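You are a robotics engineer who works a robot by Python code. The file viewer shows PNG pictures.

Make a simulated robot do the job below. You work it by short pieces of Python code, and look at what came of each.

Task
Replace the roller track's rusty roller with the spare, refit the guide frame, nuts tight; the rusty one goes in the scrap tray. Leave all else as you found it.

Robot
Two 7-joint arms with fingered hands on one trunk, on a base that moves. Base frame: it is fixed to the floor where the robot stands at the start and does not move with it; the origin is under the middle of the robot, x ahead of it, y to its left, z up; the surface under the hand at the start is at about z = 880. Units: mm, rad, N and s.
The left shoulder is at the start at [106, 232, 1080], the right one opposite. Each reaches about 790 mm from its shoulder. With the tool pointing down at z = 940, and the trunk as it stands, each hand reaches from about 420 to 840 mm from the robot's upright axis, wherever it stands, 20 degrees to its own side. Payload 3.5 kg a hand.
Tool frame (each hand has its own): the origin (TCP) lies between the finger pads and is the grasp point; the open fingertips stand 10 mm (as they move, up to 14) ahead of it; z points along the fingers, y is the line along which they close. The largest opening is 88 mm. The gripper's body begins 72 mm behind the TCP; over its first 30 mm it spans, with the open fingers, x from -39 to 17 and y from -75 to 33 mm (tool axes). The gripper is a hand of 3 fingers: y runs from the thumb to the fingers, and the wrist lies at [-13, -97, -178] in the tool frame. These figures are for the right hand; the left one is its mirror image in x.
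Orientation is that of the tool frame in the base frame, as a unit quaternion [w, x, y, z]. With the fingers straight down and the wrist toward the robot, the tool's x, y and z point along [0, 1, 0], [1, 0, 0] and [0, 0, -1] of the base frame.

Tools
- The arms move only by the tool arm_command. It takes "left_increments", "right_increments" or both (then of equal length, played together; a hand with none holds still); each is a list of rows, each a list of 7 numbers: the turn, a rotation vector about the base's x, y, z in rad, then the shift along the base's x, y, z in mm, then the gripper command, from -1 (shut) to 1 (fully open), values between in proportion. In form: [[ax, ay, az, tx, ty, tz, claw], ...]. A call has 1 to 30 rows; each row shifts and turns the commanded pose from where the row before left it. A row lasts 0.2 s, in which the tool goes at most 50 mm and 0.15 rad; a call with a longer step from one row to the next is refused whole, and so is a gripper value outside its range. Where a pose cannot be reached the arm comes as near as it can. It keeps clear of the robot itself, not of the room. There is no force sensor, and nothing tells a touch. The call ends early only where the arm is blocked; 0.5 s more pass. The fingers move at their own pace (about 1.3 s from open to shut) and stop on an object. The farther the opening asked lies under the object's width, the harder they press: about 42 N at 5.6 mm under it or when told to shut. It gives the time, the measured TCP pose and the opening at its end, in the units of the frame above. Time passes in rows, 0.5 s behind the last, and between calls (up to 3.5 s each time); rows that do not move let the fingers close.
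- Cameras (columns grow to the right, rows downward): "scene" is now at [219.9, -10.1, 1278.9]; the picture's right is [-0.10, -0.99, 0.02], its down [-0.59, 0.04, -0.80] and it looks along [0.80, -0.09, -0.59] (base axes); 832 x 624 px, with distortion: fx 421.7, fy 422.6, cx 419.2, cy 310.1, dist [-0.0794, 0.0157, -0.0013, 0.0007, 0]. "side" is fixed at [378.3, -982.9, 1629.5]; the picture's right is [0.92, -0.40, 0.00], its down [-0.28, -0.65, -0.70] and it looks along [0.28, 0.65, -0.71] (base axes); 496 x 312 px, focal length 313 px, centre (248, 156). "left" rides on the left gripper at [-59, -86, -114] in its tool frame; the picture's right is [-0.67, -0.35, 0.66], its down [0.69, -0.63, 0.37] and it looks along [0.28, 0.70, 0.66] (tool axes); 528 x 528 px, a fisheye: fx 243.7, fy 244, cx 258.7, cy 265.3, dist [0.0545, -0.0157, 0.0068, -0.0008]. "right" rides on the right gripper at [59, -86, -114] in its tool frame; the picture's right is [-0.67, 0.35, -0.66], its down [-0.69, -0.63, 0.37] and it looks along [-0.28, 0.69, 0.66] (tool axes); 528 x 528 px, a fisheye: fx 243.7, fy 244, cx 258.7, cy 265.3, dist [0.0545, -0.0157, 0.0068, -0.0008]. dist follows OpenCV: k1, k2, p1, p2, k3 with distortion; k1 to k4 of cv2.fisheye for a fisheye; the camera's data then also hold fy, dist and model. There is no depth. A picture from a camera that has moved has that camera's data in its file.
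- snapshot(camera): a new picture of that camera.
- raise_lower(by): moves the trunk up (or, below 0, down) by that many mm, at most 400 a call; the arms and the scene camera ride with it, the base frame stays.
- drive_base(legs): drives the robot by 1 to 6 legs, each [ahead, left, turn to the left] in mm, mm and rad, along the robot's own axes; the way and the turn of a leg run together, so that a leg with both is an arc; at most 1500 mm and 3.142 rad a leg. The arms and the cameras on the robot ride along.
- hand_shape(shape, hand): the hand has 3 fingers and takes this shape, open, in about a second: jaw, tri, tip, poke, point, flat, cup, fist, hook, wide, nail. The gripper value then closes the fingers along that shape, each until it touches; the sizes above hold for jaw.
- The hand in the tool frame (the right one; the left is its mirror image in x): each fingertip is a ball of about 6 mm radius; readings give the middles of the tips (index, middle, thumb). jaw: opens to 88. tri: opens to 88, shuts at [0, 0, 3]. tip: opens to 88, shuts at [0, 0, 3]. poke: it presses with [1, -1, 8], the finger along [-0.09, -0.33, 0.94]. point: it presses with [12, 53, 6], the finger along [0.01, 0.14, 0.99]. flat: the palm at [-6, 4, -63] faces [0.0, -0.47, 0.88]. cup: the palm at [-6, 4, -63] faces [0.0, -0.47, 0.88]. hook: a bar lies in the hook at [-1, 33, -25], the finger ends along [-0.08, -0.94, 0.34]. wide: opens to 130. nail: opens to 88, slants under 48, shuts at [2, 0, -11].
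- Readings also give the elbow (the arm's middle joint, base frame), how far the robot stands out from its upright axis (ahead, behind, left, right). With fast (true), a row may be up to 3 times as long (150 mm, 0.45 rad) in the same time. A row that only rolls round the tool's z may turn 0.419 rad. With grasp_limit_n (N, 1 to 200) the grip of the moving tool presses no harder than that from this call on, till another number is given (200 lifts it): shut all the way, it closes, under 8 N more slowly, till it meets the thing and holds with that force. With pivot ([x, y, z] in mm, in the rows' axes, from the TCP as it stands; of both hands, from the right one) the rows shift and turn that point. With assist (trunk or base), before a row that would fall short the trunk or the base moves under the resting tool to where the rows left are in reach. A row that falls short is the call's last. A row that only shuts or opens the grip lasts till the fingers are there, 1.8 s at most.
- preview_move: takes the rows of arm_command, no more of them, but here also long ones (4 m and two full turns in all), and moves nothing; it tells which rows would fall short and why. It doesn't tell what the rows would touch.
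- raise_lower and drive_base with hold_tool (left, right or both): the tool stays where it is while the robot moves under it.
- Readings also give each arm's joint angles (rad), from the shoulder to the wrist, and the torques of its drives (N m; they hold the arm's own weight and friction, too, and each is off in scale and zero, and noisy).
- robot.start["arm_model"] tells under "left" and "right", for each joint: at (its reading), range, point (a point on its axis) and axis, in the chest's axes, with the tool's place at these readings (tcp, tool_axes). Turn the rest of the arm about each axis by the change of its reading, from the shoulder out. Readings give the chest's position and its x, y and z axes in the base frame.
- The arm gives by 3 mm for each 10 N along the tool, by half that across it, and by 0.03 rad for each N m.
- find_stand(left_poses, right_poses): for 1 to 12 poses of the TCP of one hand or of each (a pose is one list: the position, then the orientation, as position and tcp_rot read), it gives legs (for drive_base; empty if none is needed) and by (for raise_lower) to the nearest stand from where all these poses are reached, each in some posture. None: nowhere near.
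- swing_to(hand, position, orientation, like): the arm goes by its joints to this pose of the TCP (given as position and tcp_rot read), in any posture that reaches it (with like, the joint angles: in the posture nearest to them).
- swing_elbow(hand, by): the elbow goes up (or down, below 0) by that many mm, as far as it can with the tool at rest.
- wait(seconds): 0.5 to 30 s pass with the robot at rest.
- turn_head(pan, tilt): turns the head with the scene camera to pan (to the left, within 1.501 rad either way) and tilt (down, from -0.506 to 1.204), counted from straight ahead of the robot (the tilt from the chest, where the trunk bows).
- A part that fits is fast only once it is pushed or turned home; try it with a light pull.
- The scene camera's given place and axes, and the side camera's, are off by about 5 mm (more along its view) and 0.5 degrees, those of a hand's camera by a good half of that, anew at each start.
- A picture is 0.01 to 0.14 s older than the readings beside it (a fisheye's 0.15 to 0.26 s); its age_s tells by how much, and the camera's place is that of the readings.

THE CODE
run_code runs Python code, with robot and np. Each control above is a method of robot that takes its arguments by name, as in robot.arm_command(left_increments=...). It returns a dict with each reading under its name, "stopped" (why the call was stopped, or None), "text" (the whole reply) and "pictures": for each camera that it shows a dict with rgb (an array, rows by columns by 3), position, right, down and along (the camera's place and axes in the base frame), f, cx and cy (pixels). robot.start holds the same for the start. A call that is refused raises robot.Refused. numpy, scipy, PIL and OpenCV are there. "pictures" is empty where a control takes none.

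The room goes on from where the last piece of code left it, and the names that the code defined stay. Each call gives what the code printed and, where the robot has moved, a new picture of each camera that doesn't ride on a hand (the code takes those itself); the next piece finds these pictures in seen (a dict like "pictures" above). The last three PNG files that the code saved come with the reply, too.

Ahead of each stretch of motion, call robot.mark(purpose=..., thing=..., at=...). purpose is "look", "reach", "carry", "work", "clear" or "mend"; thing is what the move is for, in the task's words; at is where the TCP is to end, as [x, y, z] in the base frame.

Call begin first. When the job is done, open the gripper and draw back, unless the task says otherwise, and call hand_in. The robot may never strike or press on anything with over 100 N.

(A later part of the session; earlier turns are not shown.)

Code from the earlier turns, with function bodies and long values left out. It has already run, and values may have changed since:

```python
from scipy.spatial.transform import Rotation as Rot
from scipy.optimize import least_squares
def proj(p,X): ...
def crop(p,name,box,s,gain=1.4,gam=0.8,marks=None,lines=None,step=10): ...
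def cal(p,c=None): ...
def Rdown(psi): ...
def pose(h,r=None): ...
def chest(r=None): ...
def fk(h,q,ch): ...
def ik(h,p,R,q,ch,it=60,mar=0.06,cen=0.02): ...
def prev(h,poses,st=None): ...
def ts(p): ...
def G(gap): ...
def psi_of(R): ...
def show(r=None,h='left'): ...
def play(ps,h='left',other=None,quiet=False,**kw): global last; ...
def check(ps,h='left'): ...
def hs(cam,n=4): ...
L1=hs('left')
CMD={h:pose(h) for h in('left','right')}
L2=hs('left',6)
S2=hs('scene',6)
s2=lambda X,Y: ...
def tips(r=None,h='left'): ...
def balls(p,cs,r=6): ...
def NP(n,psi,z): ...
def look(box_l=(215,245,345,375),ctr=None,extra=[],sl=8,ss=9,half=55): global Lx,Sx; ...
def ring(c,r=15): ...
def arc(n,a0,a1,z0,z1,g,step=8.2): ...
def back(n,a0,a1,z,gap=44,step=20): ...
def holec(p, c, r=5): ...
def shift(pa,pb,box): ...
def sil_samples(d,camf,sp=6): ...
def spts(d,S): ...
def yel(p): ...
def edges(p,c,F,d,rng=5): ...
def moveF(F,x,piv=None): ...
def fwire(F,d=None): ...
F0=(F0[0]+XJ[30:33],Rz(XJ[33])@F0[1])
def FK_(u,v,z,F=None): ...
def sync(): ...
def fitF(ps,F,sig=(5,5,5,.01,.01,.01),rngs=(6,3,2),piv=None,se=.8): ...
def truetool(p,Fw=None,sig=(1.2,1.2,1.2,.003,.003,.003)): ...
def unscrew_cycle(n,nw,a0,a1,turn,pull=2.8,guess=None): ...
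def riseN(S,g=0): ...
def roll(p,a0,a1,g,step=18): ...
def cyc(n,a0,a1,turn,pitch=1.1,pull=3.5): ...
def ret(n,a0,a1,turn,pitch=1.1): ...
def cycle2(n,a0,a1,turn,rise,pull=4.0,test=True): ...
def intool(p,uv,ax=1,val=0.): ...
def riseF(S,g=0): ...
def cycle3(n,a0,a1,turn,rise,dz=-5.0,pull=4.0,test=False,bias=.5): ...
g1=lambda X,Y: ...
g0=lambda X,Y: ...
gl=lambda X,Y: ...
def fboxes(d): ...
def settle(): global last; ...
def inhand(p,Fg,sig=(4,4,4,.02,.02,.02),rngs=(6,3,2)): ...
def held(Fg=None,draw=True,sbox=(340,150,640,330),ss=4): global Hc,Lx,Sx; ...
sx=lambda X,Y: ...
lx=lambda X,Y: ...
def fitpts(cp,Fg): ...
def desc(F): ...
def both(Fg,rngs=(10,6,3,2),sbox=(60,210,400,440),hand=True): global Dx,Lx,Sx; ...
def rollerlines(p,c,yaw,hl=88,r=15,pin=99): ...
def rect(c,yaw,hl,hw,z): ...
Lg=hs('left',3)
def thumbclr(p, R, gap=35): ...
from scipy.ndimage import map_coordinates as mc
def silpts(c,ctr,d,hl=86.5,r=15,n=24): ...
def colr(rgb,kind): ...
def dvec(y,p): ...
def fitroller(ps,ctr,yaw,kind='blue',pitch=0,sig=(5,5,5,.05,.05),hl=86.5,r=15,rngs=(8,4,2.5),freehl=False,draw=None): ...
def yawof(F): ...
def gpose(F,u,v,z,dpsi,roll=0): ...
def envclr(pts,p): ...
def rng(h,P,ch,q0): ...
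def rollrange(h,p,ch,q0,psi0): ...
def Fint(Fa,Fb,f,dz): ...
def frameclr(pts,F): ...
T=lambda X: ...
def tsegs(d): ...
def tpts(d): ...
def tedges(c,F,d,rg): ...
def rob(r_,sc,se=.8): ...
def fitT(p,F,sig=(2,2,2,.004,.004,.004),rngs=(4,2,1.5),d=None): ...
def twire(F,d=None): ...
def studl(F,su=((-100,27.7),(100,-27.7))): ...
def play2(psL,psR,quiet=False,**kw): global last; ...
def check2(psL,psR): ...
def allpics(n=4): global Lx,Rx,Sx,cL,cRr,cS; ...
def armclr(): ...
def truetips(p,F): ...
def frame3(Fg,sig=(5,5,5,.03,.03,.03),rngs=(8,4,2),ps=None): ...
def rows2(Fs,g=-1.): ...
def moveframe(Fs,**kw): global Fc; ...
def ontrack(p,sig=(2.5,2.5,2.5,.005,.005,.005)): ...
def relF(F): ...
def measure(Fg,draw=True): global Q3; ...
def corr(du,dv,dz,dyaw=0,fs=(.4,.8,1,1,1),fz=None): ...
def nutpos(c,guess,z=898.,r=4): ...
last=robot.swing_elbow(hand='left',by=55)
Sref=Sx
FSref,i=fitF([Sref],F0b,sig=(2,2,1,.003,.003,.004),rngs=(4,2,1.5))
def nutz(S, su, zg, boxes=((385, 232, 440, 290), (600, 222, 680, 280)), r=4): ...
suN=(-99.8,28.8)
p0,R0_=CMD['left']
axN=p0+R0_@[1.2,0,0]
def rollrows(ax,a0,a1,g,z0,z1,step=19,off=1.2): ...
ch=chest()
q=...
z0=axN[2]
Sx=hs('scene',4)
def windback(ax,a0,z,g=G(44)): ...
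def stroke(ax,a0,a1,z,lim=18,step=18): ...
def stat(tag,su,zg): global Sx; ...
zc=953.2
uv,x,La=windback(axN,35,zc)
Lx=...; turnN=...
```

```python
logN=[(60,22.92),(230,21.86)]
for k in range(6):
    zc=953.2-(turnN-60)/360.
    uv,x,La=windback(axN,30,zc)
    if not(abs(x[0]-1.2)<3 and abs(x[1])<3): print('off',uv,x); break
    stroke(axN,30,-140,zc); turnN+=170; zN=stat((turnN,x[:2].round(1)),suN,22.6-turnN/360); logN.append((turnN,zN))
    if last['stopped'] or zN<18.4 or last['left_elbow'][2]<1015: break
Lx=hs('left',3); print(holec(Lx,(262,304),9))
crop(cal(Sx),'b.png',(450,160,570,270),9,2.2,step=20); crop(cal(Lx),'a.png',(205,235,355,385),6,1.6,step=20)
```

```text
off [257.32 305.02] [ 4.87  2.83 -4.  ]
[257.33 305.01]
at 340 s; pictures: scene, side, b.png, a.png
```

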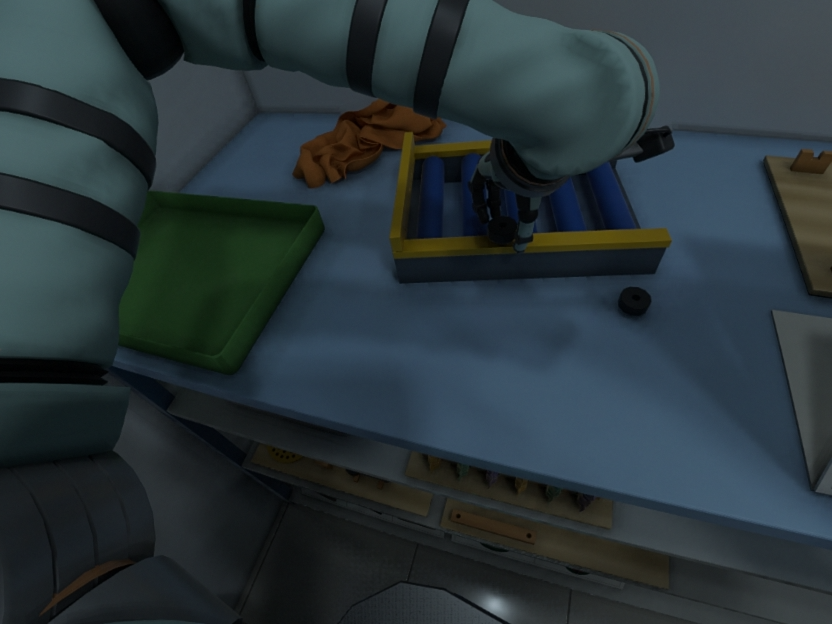

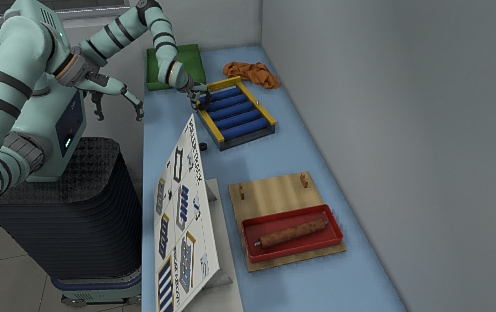

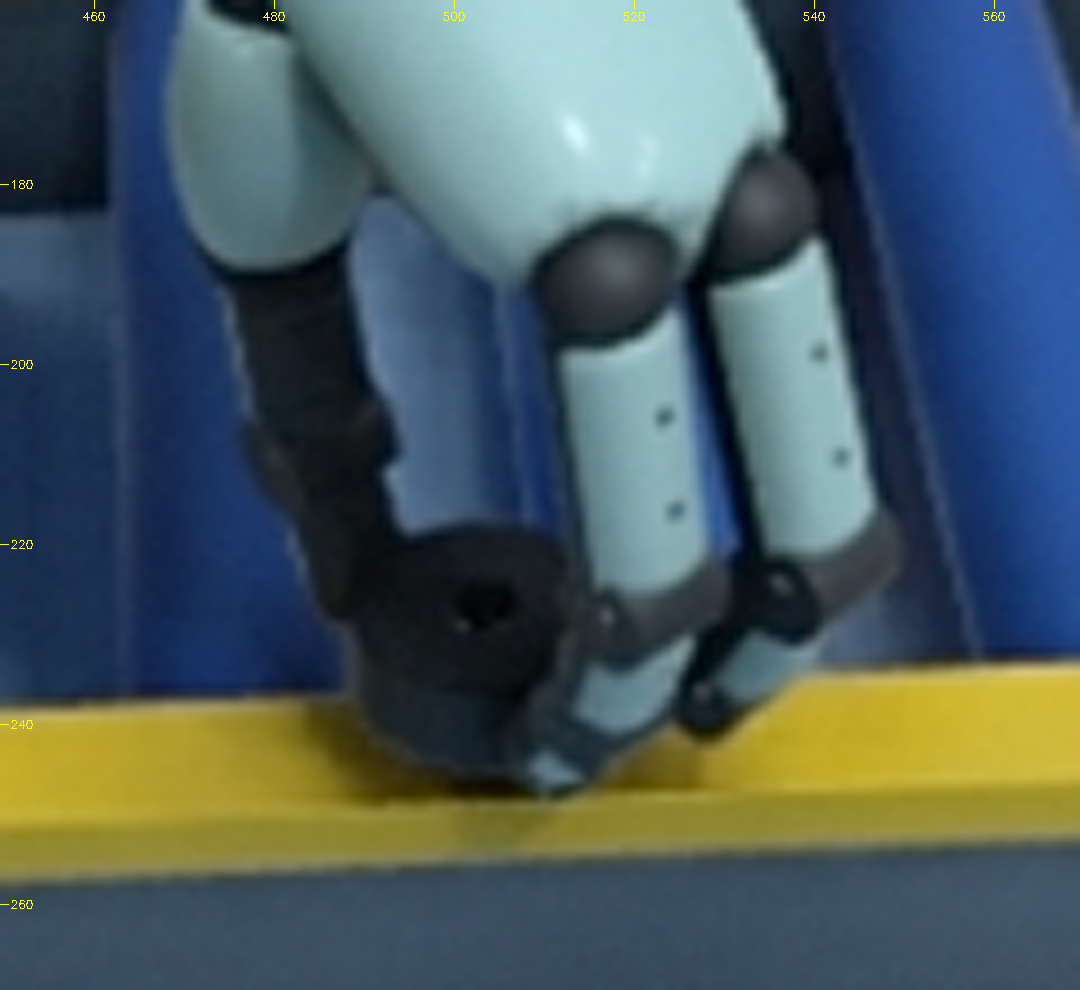

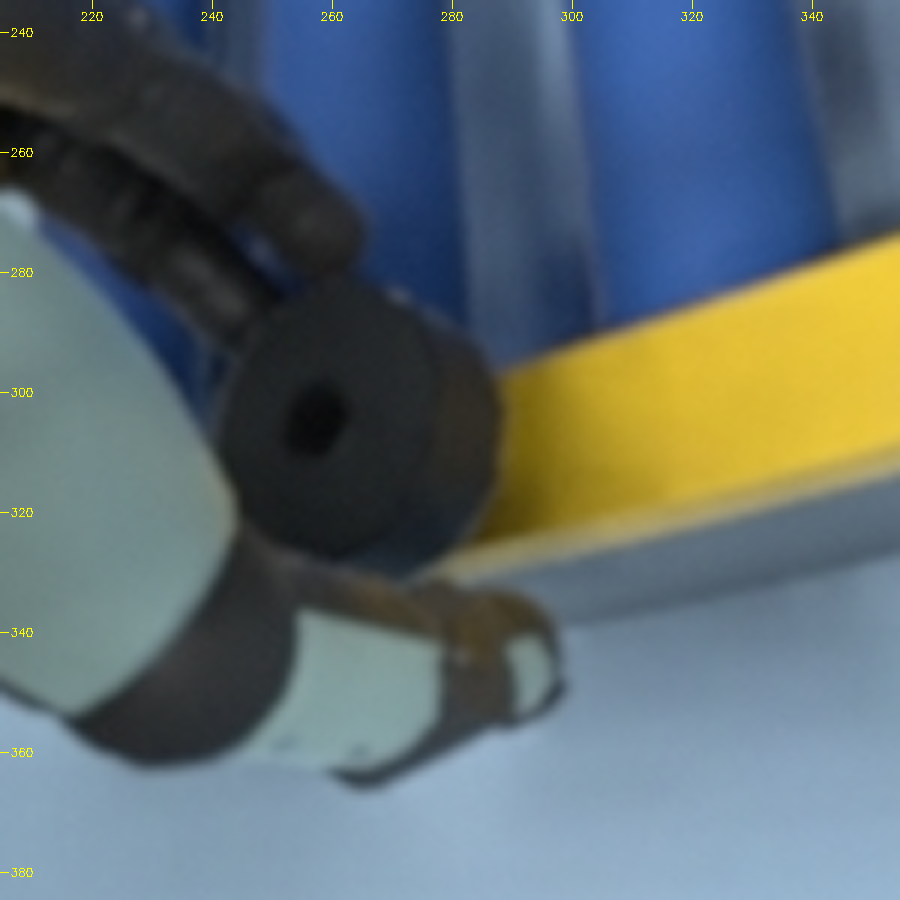

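```python
def intool2(uv,z=-4.): return intool(Lg,uv,2,z)
print(intool2((262,304)),intool2((257.3,305)),intool2((259.4,303.8)),intool2((260.4,304.8)))
X0=intool2((260.8,304.2))
def windback(ax,a0,z,g=G(44),bias=np.zeros(3)):
    p,R=CMD['left']; ac=psi_of(R); ac=ac-360 if ac>150 else ac
    rows=rollrows(ax,ac,a0,g,z,z,step=20); n=len(rows); rows=[(r[0]+bias*(i+1)/n,r[1],r[2]) for i,r in enumerate(rows)]
    play([(np.array([p[0],p[1],z]),R,g)]+rows+[rows[-1]],quiet=True)
    Lx=hs('left',2); uv=holec(Lx,(260,304),9); return uv,intool2(uv)-X0,Lx
def stroke(ax,a0,a1,z,x=np.zeros(3),lim=18,step=18,endb=np.zeros(3)):
    R=Rdown(a0); p=CMD['left'][0]+R@[x[0]*.8,x[1]*.5,0]; p[2]=z
    b=p-(np.array([ax[0],ax[1],z])-R@[1.2,0,0])
    rows=rollrows(ax,a0,a1,-1.,z,z-(a0-a1)/360.,step=step); n=len(rows); rows=[(r[0]+b*(1-(i+1)/n)+endb*(i+1)/n,r[1],r[2]) for i,r in enumerate(rows)]
    play([(p,R,-1.)]+rows,grasp_limit_n=lim,quiet=True); return b
x=intool2(uv)-X0; bN=np.zeros(3)
for k in range(6):
    zc=953.2-(turnN-60)/360.
    if k: uv,x,La=windback(axN,30,zc,bias=bN)
    if not(abs(x[0])<4.5 and abs(x[1])<4): print('off',uv,x); break
    b=stroke(axN,30,-140,zc,x); bN=.5*bN+.5*b; turnN+=170; zN=stat((turnN,x[:2].round(1)),suN,22.6-turnN/360); logN.append((turnN,zN))
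    if last['stopped'] or zN<18.4 or last['left_elbow'][2]<1015: break
Lx=hs('left',3); print(holec(Lx,(262,304),9),bN)
crop(cal(Sx),'b.png',(450,160,570,270),9,2.2,step=20); crop(cal(Lx),'a.png',(205,235,355,385),6,1.6,step=20)
```

```text
[ 0.81 -1.32 -4.  ] [ 4.09  0.63 -4.  ] [ 2.38  0.19 -4.  ] [ 2.05 -0.92 -4.  ]
(400, array([2.5, 1.4])) t 343.6 nut 21.60 miss 0.1 dp [1.  0.6 2.2] dpsi -0.31 tips x [-5.9, 8.8, 0.2] gap 23.1 tq [1.1, 0.78, 0.14] elb [ 471.  327. 1091.] None
(570, array([-0.7, -1.1])) t 351.5 nut 20.80 miss -0.8 dp [ 1.7  1.8 -0.2] dpsi -0.05 tips x [-5.3, 8.4, -1.2] gap 22.5 tq [0.03, 0.9, -0.08] elb [ 472.  326. 1088.] None
(740, array([ 0.6, -1.3])) t 358.9 nut 19.89 miss -0.3 dp [1.4 0.3 3.1] dpsi -0.31 tips x [-6.3, 10.1, 0.2] gap 21.7 tq [0.48, 0.89, -0.01] elb [ 473.  329. 1088.] None
(910, array([-0.1, -0.9])) t 366.1 nut 19.73 miss -1.2 dp [0.2 1.3 2.6] dpsi -0.31 tips x [-4.6, 10.0, 0.2] gap 21.8 tq [-0.03, 0.85, -0.19] elb [ 474.  328. 1091.] None
(1080, array([-0.6, -0.7])) t 373.3 nut 19.59 miss -0.0 dp [ 2.5 -1.5  2.1] dpsi -0.41 tips x [-5.8, 8.4, -0.8] gap 20.9 tq [0.37, 0.3, 0.03] elb [ 474.  327. 1092.] None
(1250, array([ 1. , -0.4])) t 381.2 nut 18.78 miss -1.1 dp [1.7 0.5 3.4] dpsi -0.41 tips x [-5.5, 8.7, -1.9] gap 23.0 tq [0.35, 1.05, -0.16] elb [ 472.  329. 1092.] None
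[262.57 305.5 ] [-1.17  0.54  0.  ]
at 381 s; pictures: scene, side, b.png, a.png
```

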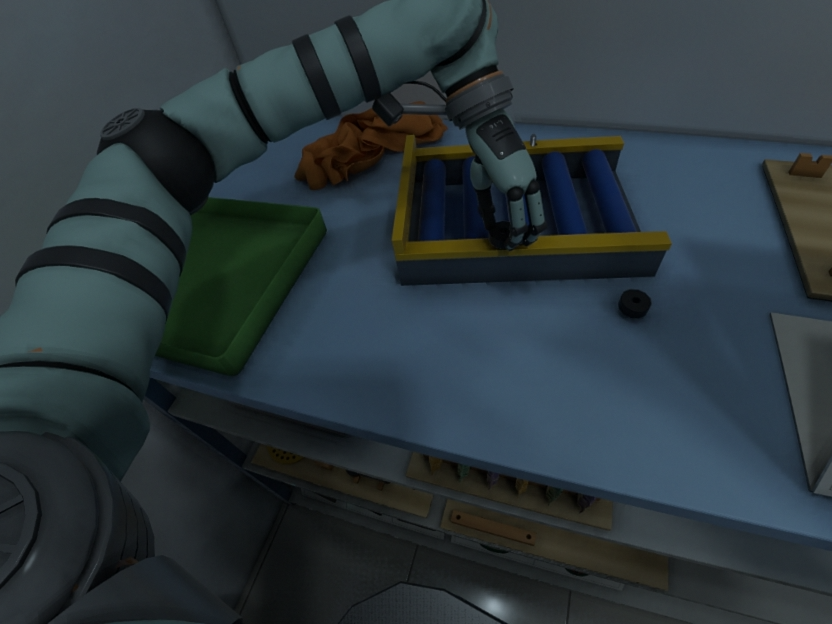

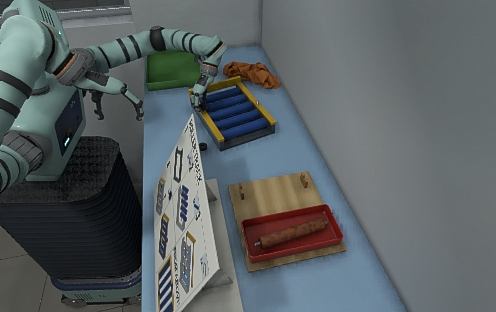

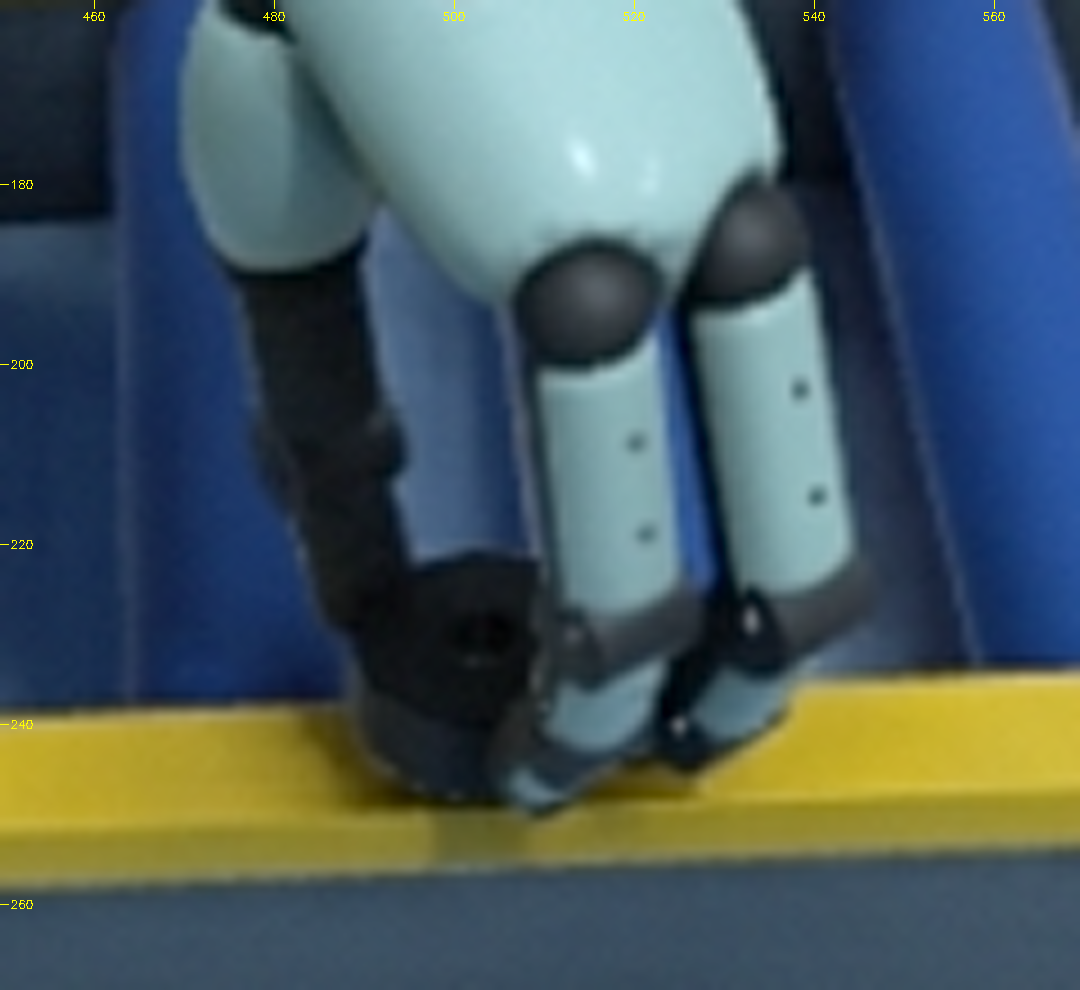

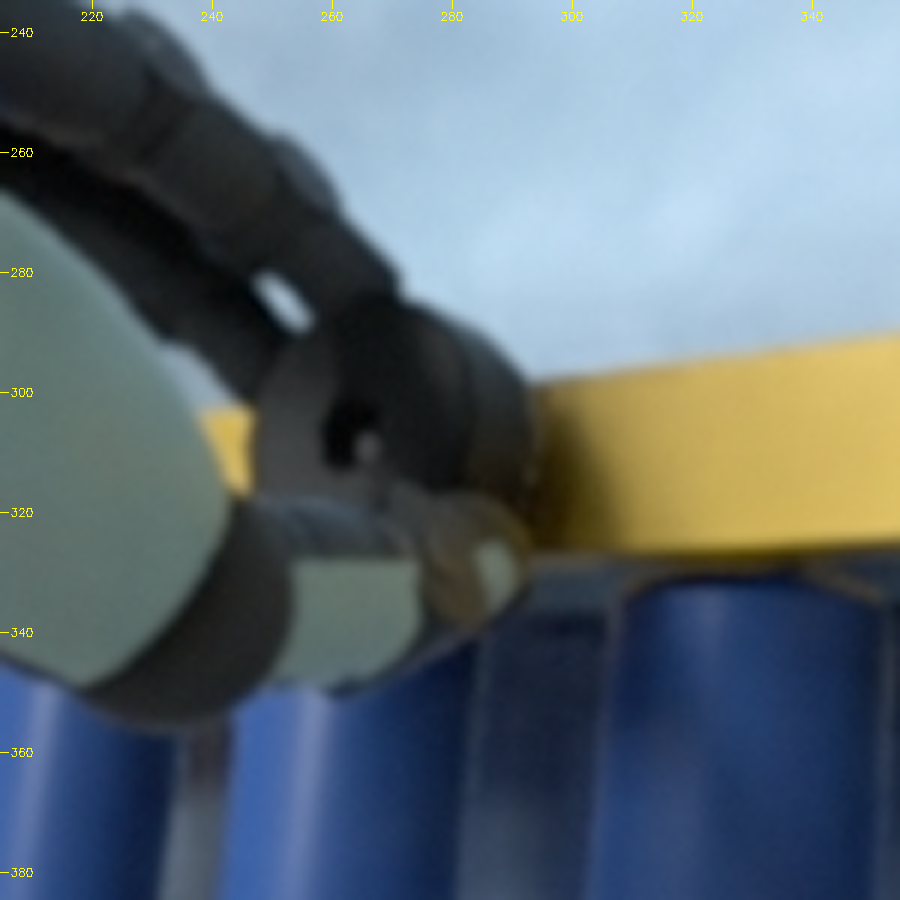

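```python
def trackpose(S=None):
    S=S or hs('scene',3); F,i=fitF([S],FSref,sig=(3,3,1,.003,.003,.03),rngs=(6,3,1.5))
    s=shift(Sref,S,(760,150,830,290)) if True else 0
    return (FSref[1].T@(F[0]-FSref[0])).round(1),round(yawof(F)-yawof(FSref),2),s.round(1)
def tz():
    # torque about the vertical through the tool, from the three wrist drives
    q=np.array(last['left_joint angles']); t_,R_,pts,axs=fk('left',q,chest()); return axs[4:,2].round(2)
for k in range(2):
    zc=953.0-(turnN-60)/360.
    uv,x,La=windback(axN,30,zc,bias=bN)
    if not(abs(x[0])<4.5 and abs(x[1])<4): print('off',uv,x); break
    b=stroke(axN,30,-140,zc,x); bN=.5*bN+.5*b; turnN+=170; zN=stat((turnN,x[:2].round(1)),suN,22.6-turnN/360); logN.append((turnN,zN))
    print(trackpose(Sx),tz())
    if last['stopped'] or last['left_fingertips'][2][0]<-4: break
Lx=hs('left',3); print(holec(Lx,(262,304),9),bN)
crop(cal(Sx),'b.png',(450,160,570,270),9,2.2,step=20); crop(cal(Lx),'a.png',(205,235,355,385),6,1.6,step=20)
```

```text
(1420, array([-0.7, -1.6])) t 388.8 nut 17.93 miss -0.3 dp [1.8 0.9 4.1] dpsi -0.05 tips x [-4.8, 10.0, -2.3] gap 21.2 tq [0.08, 1.28, -0.27] elb [ 474.  328. 1092.] None
(array([-0.3, -0.3,  0.2]), np.float64(-0.0), array([-2.4,  4.6])) [-0.14  0.73  0.8 ]
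(1590, array([-0.1, -1.1])) t 396.6 nut 18.15 miss 0.6 dp [2.7 0.7 5.2] dpsi 0.10 tips x [-3.9, 9.2, -5.8] gap 22.9 tq [0.38, -0.4, -0.04] elb [ 471.  330. 1092.] None
(array([-0.1, -0. ,  0.1]), np.float64(-0.02), array([-0.5,  0.3])) [-0.14  0.73  0.8 ]
[265.02 303.49] [-1.6  -0.07  0.  ]
at 397 s; pictures: scene, side, b.png, a.png
```

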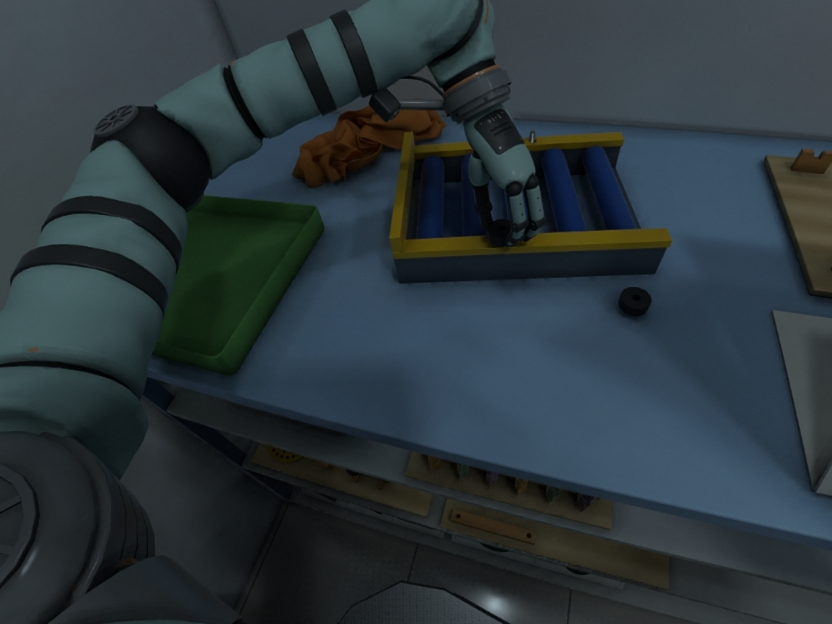

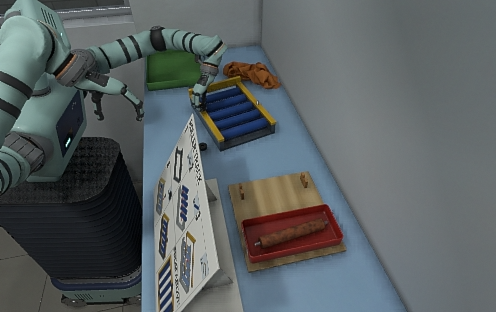

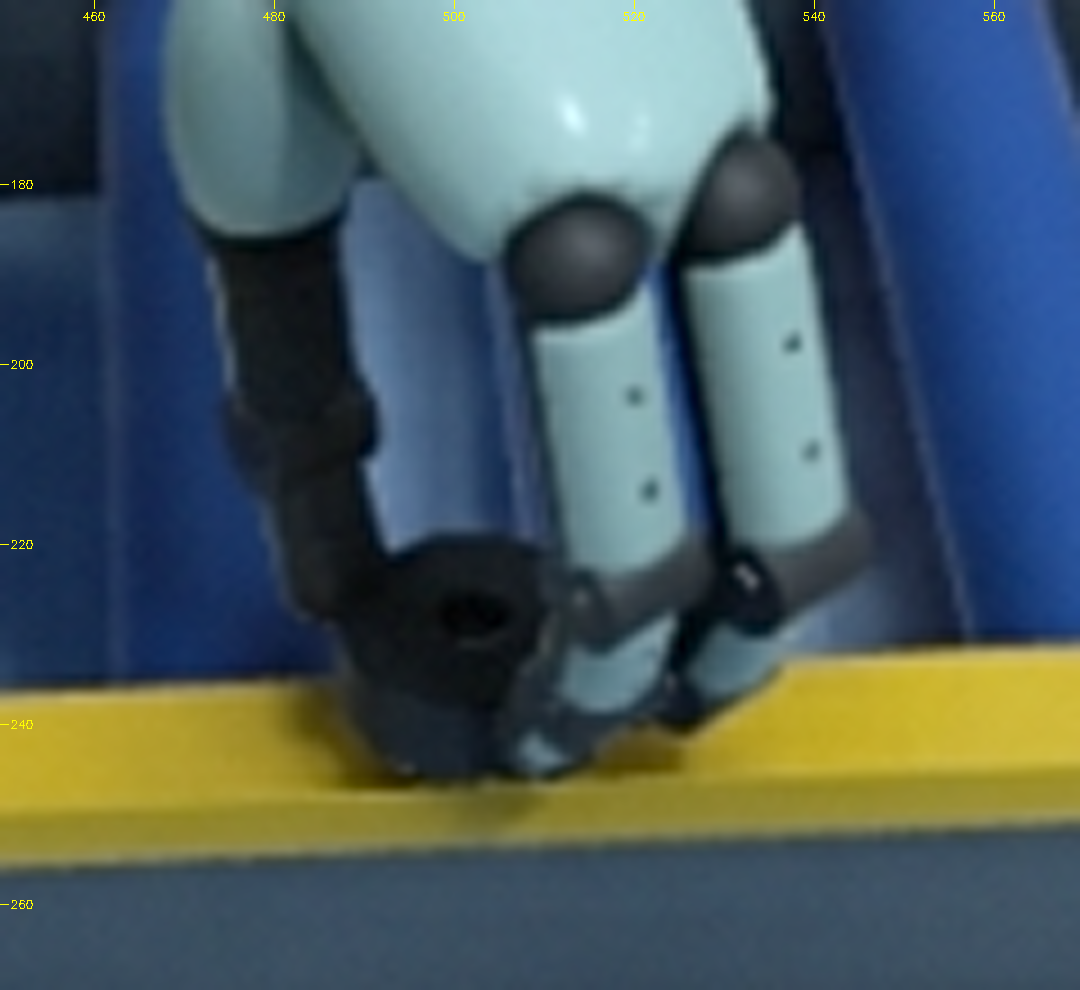

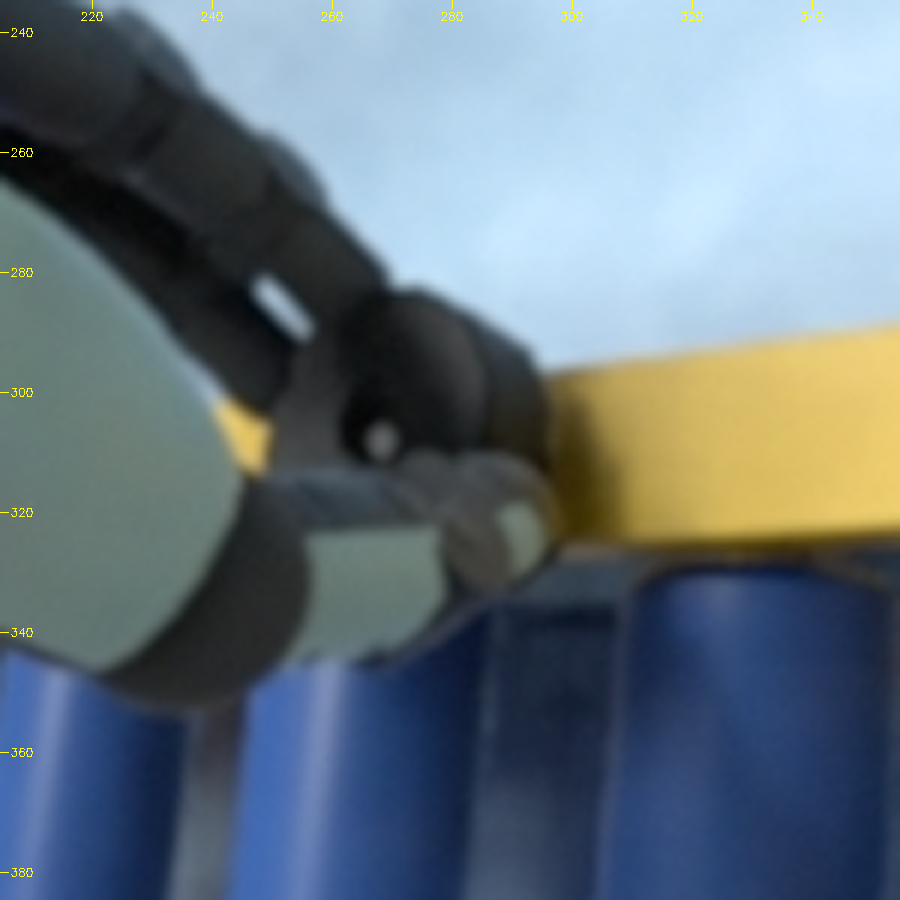

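```python
zc=948.6
uv,x,La=windback(axN,-40,zc,bias=bN*.4); show()
Lx=hs('left',8); Sx=hs('scene',8); cL,cS=cal(Lx),cal(Sx)
t_,R_,i=truetool(Lx,FSref,sig=(3,3,3,.005,.005,.005)); print('true tcp in frame',FSref[1].T@(t_-FSref[0]),i['n'],i['med'],nutz(Sx,suN,18))
crop(cS,'b.png',(470,205,535,260),16,2.6,step=10); crop(cL,'a.png',(230,270,310,345),13,2.0,step=10)
for nm in('L2','La','Lb','L1'):
    p=globals()[nm]; print(nm,p.get('tool') and (p['tool'][0],psi_of(p['tool'][1])))
crop(cal(L2),'c.png',(230,270,310,345),13,2.0,step=10)
```

```text
t 399.8 left p [587.8 -62.9 953.8] psi -39.9 dp [ 0.83 -0.34  5.2 ] dr [ 0.09 -0.46  0.05] gap 43.1 stop None
   tips [[-4.4, 27.8, 3.6], [9.4, 27.6, 3.0], [-0.5, -29.0, 1.8]] q [1.819, 1.328, -1.353, 2.145, 1.616, -1.306, 1.403] elb [493.0, 297.7, 1152.1] tq [15.19, 3.39, 6.06, -2.76, -0.32, 0.26, -0.02] chest [89.0, -28.6, 1068.1]
true tcp in frame [-102.62   28.12   18.38] [195] 0.19887412140747737 (np.float64(18.1967207040786), np.float64(0.919243652893193))
L2 (array([ 586.4,  -64.7, 1021.3]), np.float64(-96.07394743585158))
La (array([587.8, -62.9, 953.8]), np.float64(-39.946395826049375))
Lb (array([590.4, -62.7, 949.4]), np.float64(27.99381114819928))
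L1 (array([ 590.3,  -59.9, 1021.3]), np.float64(-95.04402909255349))
at 400 s; pictures: scene, side, b.png, a.png, c.png
```

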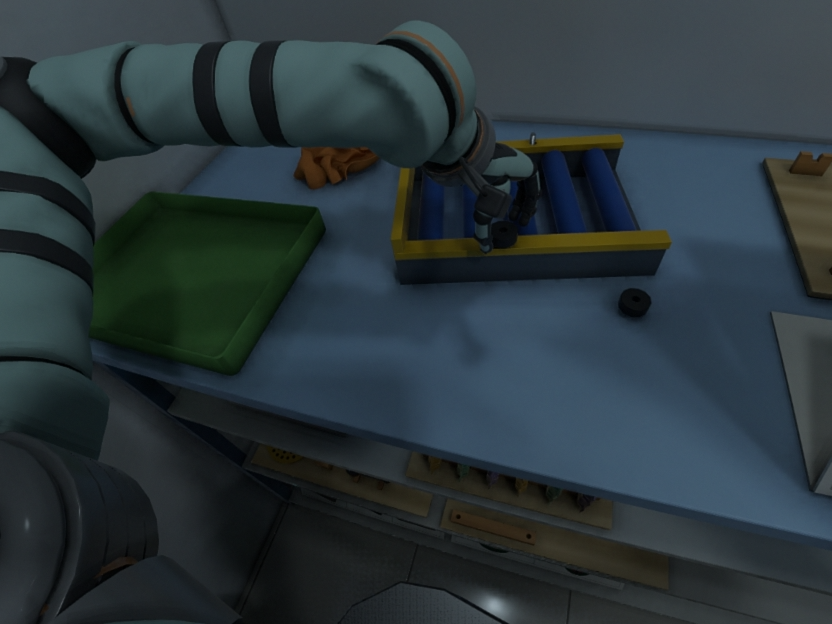

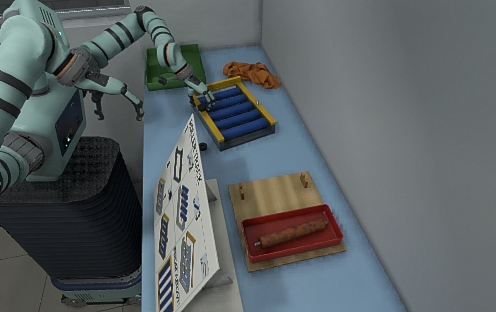

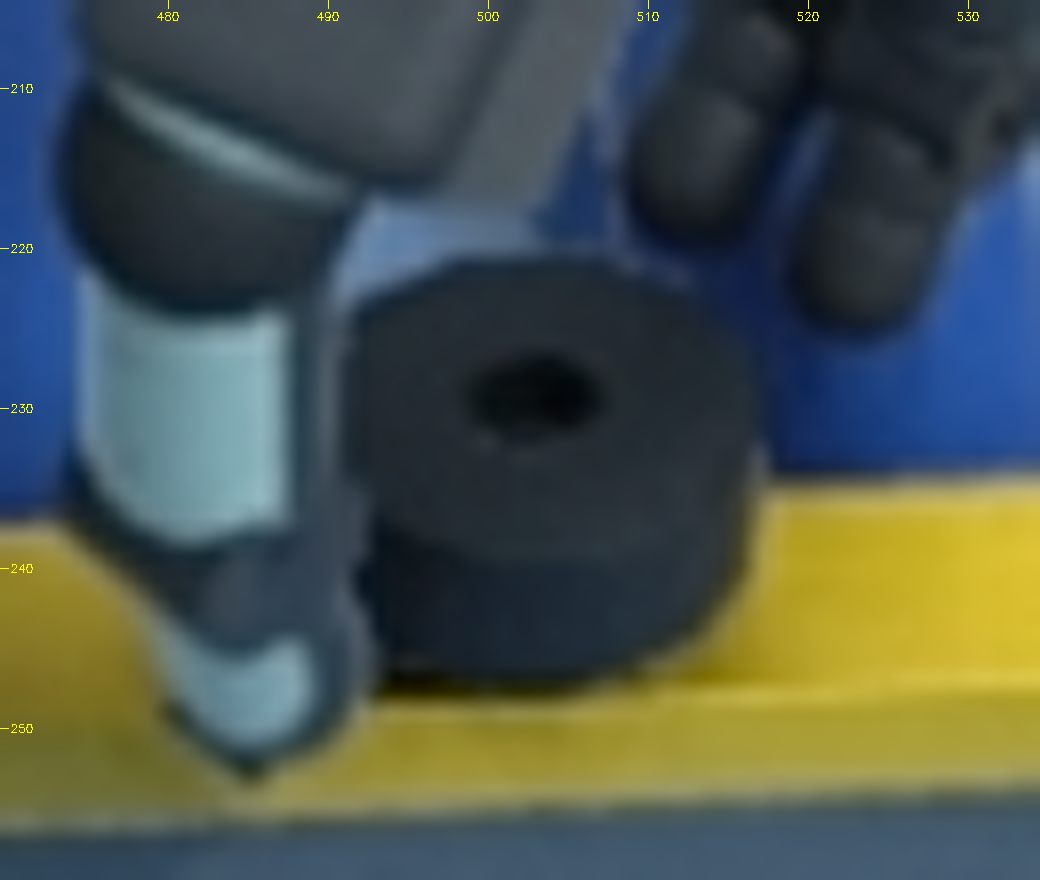

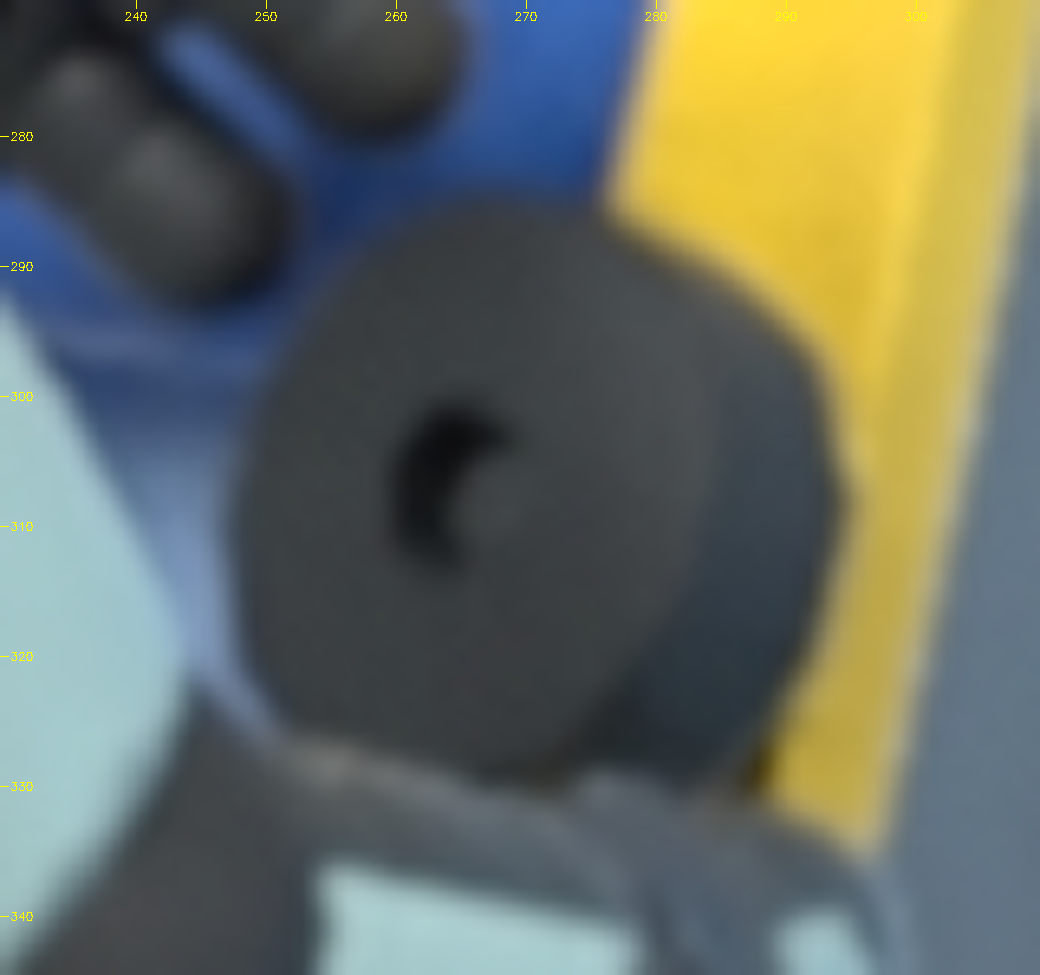

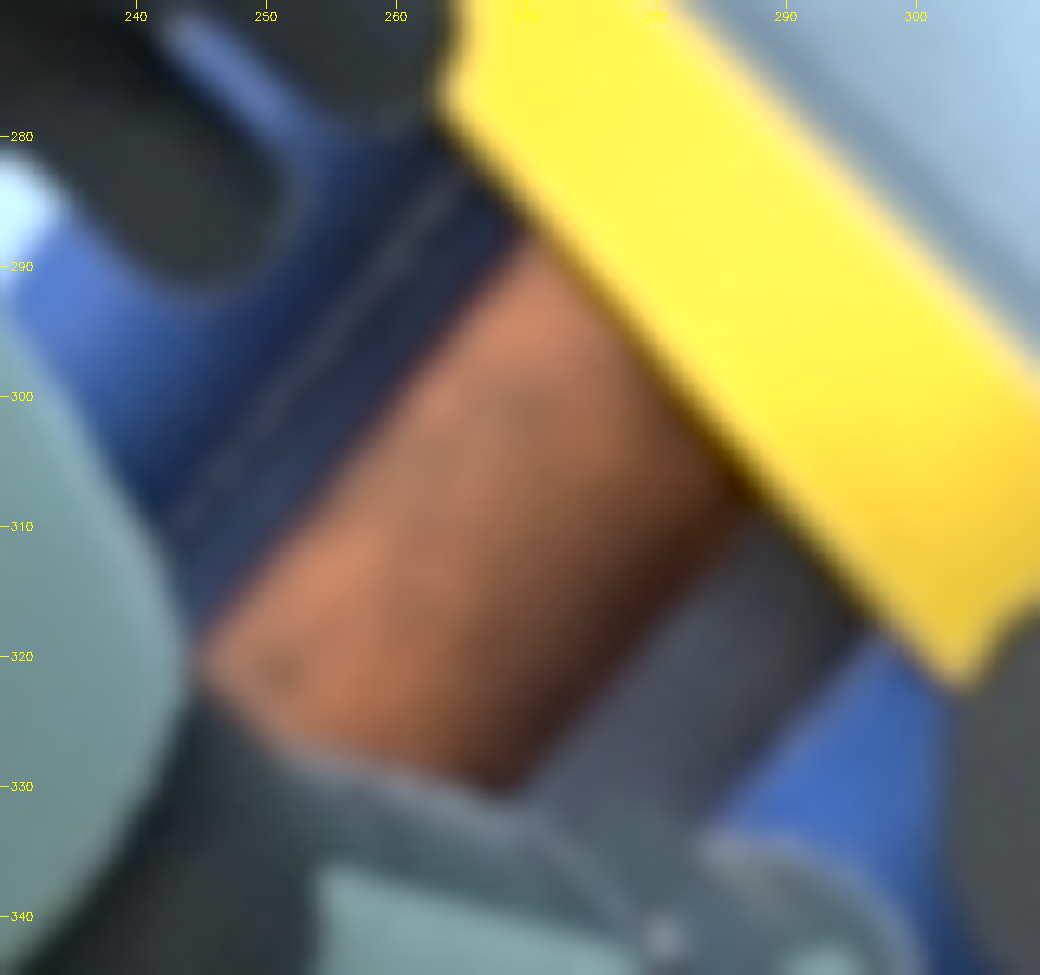

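```python
from scipy.spatial import ConvexHull
def nutverts(x,F,Rn,H):
    a=x[3]+np.arange(12)*np.pi/6; P_=np.r_[np.c_[x[0]+Rn*np.cos(a),x[1]+Rn*np.sin(a),np.full(12,x[2])],np.c_[x[0]+Rn*np.cos(a),x[1]+Rn*np.sin(a),np.full(12,x[2]-H)]]
    return F[0]+P_@F[1].T
def hulld(V,E):
    eq=ConvexHull(V).equations; return (E@eq[:,:2].T+eq[:,2]).max(1)
def nutedges(c,V,rg):
    h=V[ConvexHull(V).vertices]; h=np.r_[h,h[:1]]; s=np.r_[0,np.cumsum(np.linalg.norm(np.diff(h,axis=0),axis=1))]; ss=np.arange(0,s[-1],1.2)
    P_=np.c_[np.interp(ss,s,h[:,0]),np.interp(ss,s,h[:,1])]; T_=np.roll(P_,-2,0)-np.roll(P_,2,0); N=np.c_[T_[:,1],-T_[:,0]]; N/=np.linalg.norm(N,axis=1)[:,None]; N*=np.sign(((P_-V.mean(0))*N).sum(1))[:,None]
    k=np.arange(-rg-3,rg+3.01,.2); Q=P_[:,None]+k[None,:,None]*N[:,None]; col=np.stack([mc(c['rgb'][...,j],[Q[...,1],Q[...,0]],order=1,mode='nearest') for j in range(3)],-1); E=[]
    for i in range(len(P_)):
        C=col[i]; g=np.linalg.norm(C[6:]-C[:-6],axis=1)*(np.abs(k[3:-3])<=rg); j=g.argmax()+3
        a,b=C[max(j-12,0)],C[min(j+12,len(C)-1)]
        sat=lambda v:(v.max()-v.min())/(v.max()+10)
        if g.max()<6 or b.max()<a.max()+14 or sat(a)>.42 or not(sat(b)>.45 and b[1]<b.max()*.95 or b[2]>b[1]*1.08 and b[2]>a[2]*1.7): continue
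        d=(b-a)/((b-a)@(b-a)); f=(C-a)@d; seg=slice(max(j-12,0),min(j+13,len(C))); kk=k[seg]; ff=np.maximum.accumulate(f[seg]); E.append(P_[i]+N[i]*np.interp(.5,ff,kk))
    return np.array(E).reshape(-1,2)
def fitnut(obs,x0,Rn=15.,H=12.,free=False,sxy=.7):
    # obs: (camera, frame pose seen in that camera)
    x=np.r_[x0[:3],0.,Rn,H]
    for rg in(3,1.5):
        Es=[nutedges(c,proj(c,nutverts(x,F,x[4],x[5])),rg) for c,F in obs]
        def er(x): return np.concatenate([hulld(proj(c,nutverts(x,F,x[4],x[5])),E) for (c,F),E in zip(obs,Es) if len(E)])
        f=lambda x:np.r_[rob(er(x),.4,.5),(x[:2]-x0[:2])/sxy,(x[2]-x0[2])/4,(x[4]-Rn)/(1 if free else .01),(x[5]-H)/(2 if free else .01)]
        ss=[least_squares(f,np.r_[x[:3],t,x[4:]],x_scale=[1,1,1,.1,1,1]) for t in np.radians([0,10,20])]; s=min(ss,key=lambda s:s.cost); x=s.x
    return np.r_[x[:3],np.degrees(x[3])%30,x[4:]],[len(E) for E in Es],round(float(np.median(np.abs(er(x)))),2),Es
def seenF(p,Fg): return cal(p),fitF([p],Fg,sig=(3,3,3,.005,.005,.005),rngs=(6,3,1.5))[0]
def drawnut(c,F,x,name,s=12,half=38,Es=None,gain=2.):
    V=nutverts(np.r_[x[:3],np.radians(x[3])],F,x[4],x[5]); u=proj(c,V).mean(0).astype(int)
    crop(c,name,(u[0]-half,u[1]-half,u[0]+half,u[1]+half),s,gain,step=20,lines=[list(V[:12])+[V[0]],list(V[12:])+[V[12]]])
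o0=[seenF(p,F0) for p in(L1,L2,S2)]; r0=fitnut(o0,np.array([-99.8,27.7,17.8]),free=True); print('as found',r0[:3])
for o in o0: print('   ',fitnut([o],r0[0],*r0[0][4:],sxy=.1)[:3])
o1=[seenF(p,FSref) for p in(Lx,Sx)]; r1=fitnut(o1,np.array([-99.8,28.8,17.8]),free=True); print('now',r1[:3])
r1=fitnut(o1,np.array([-99.8,28.8,17.8]),*r0[0][4:]); print('now, same size',r1[:3])
for o in o1: print('   ',fitnut([o],r1[0],*r0[0][4:],sxy=.1)[:3])
drawnut(*o0[1],r0[0],'a.png'); drawnut(*o1[0],r1[0],'b.png'); drawnut(*o1[1],r1[0],'c.png',s=18,half=25,gain=2.6)
```

```text
as found (array([-100.17,   28.03,   18.03,   28.79,   15.77,   13.2 ]), [59, 63, 63], 0.23)
    (array([-100.17,   28.03,   18.25,   27.09,   15.77,   13.2 ]), [60], 0.21)
    (array([-100.15,   28.04,   17.95,   29.93,   15.77,   13.2 ]), [60], 0.21)
    (array([-100.18,   28.08,   17.88,    0.85,   15.77,   13.2 ]), [64], 0.13)
now (array([-99.2 ,  28.47,  17.89,  13.28,  15.32,  12.93]), [97, 48], 0.22)
now, same size (array([-97.11,  28.24,  15.65,  13.24,  15.77,  13.2 ]), [97, 48], 0.25)
    (array([-97.06,  28.21,  15.62,  13.41,  15.77,  13.2 ]), [96], 0.2)
    (array([-97.1 ,  28.29,  15.55,   5.21,  15.77,  13.2 ]), [48], 0.28)
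at 400 s; pictures: a.png, b.png, c.png
```

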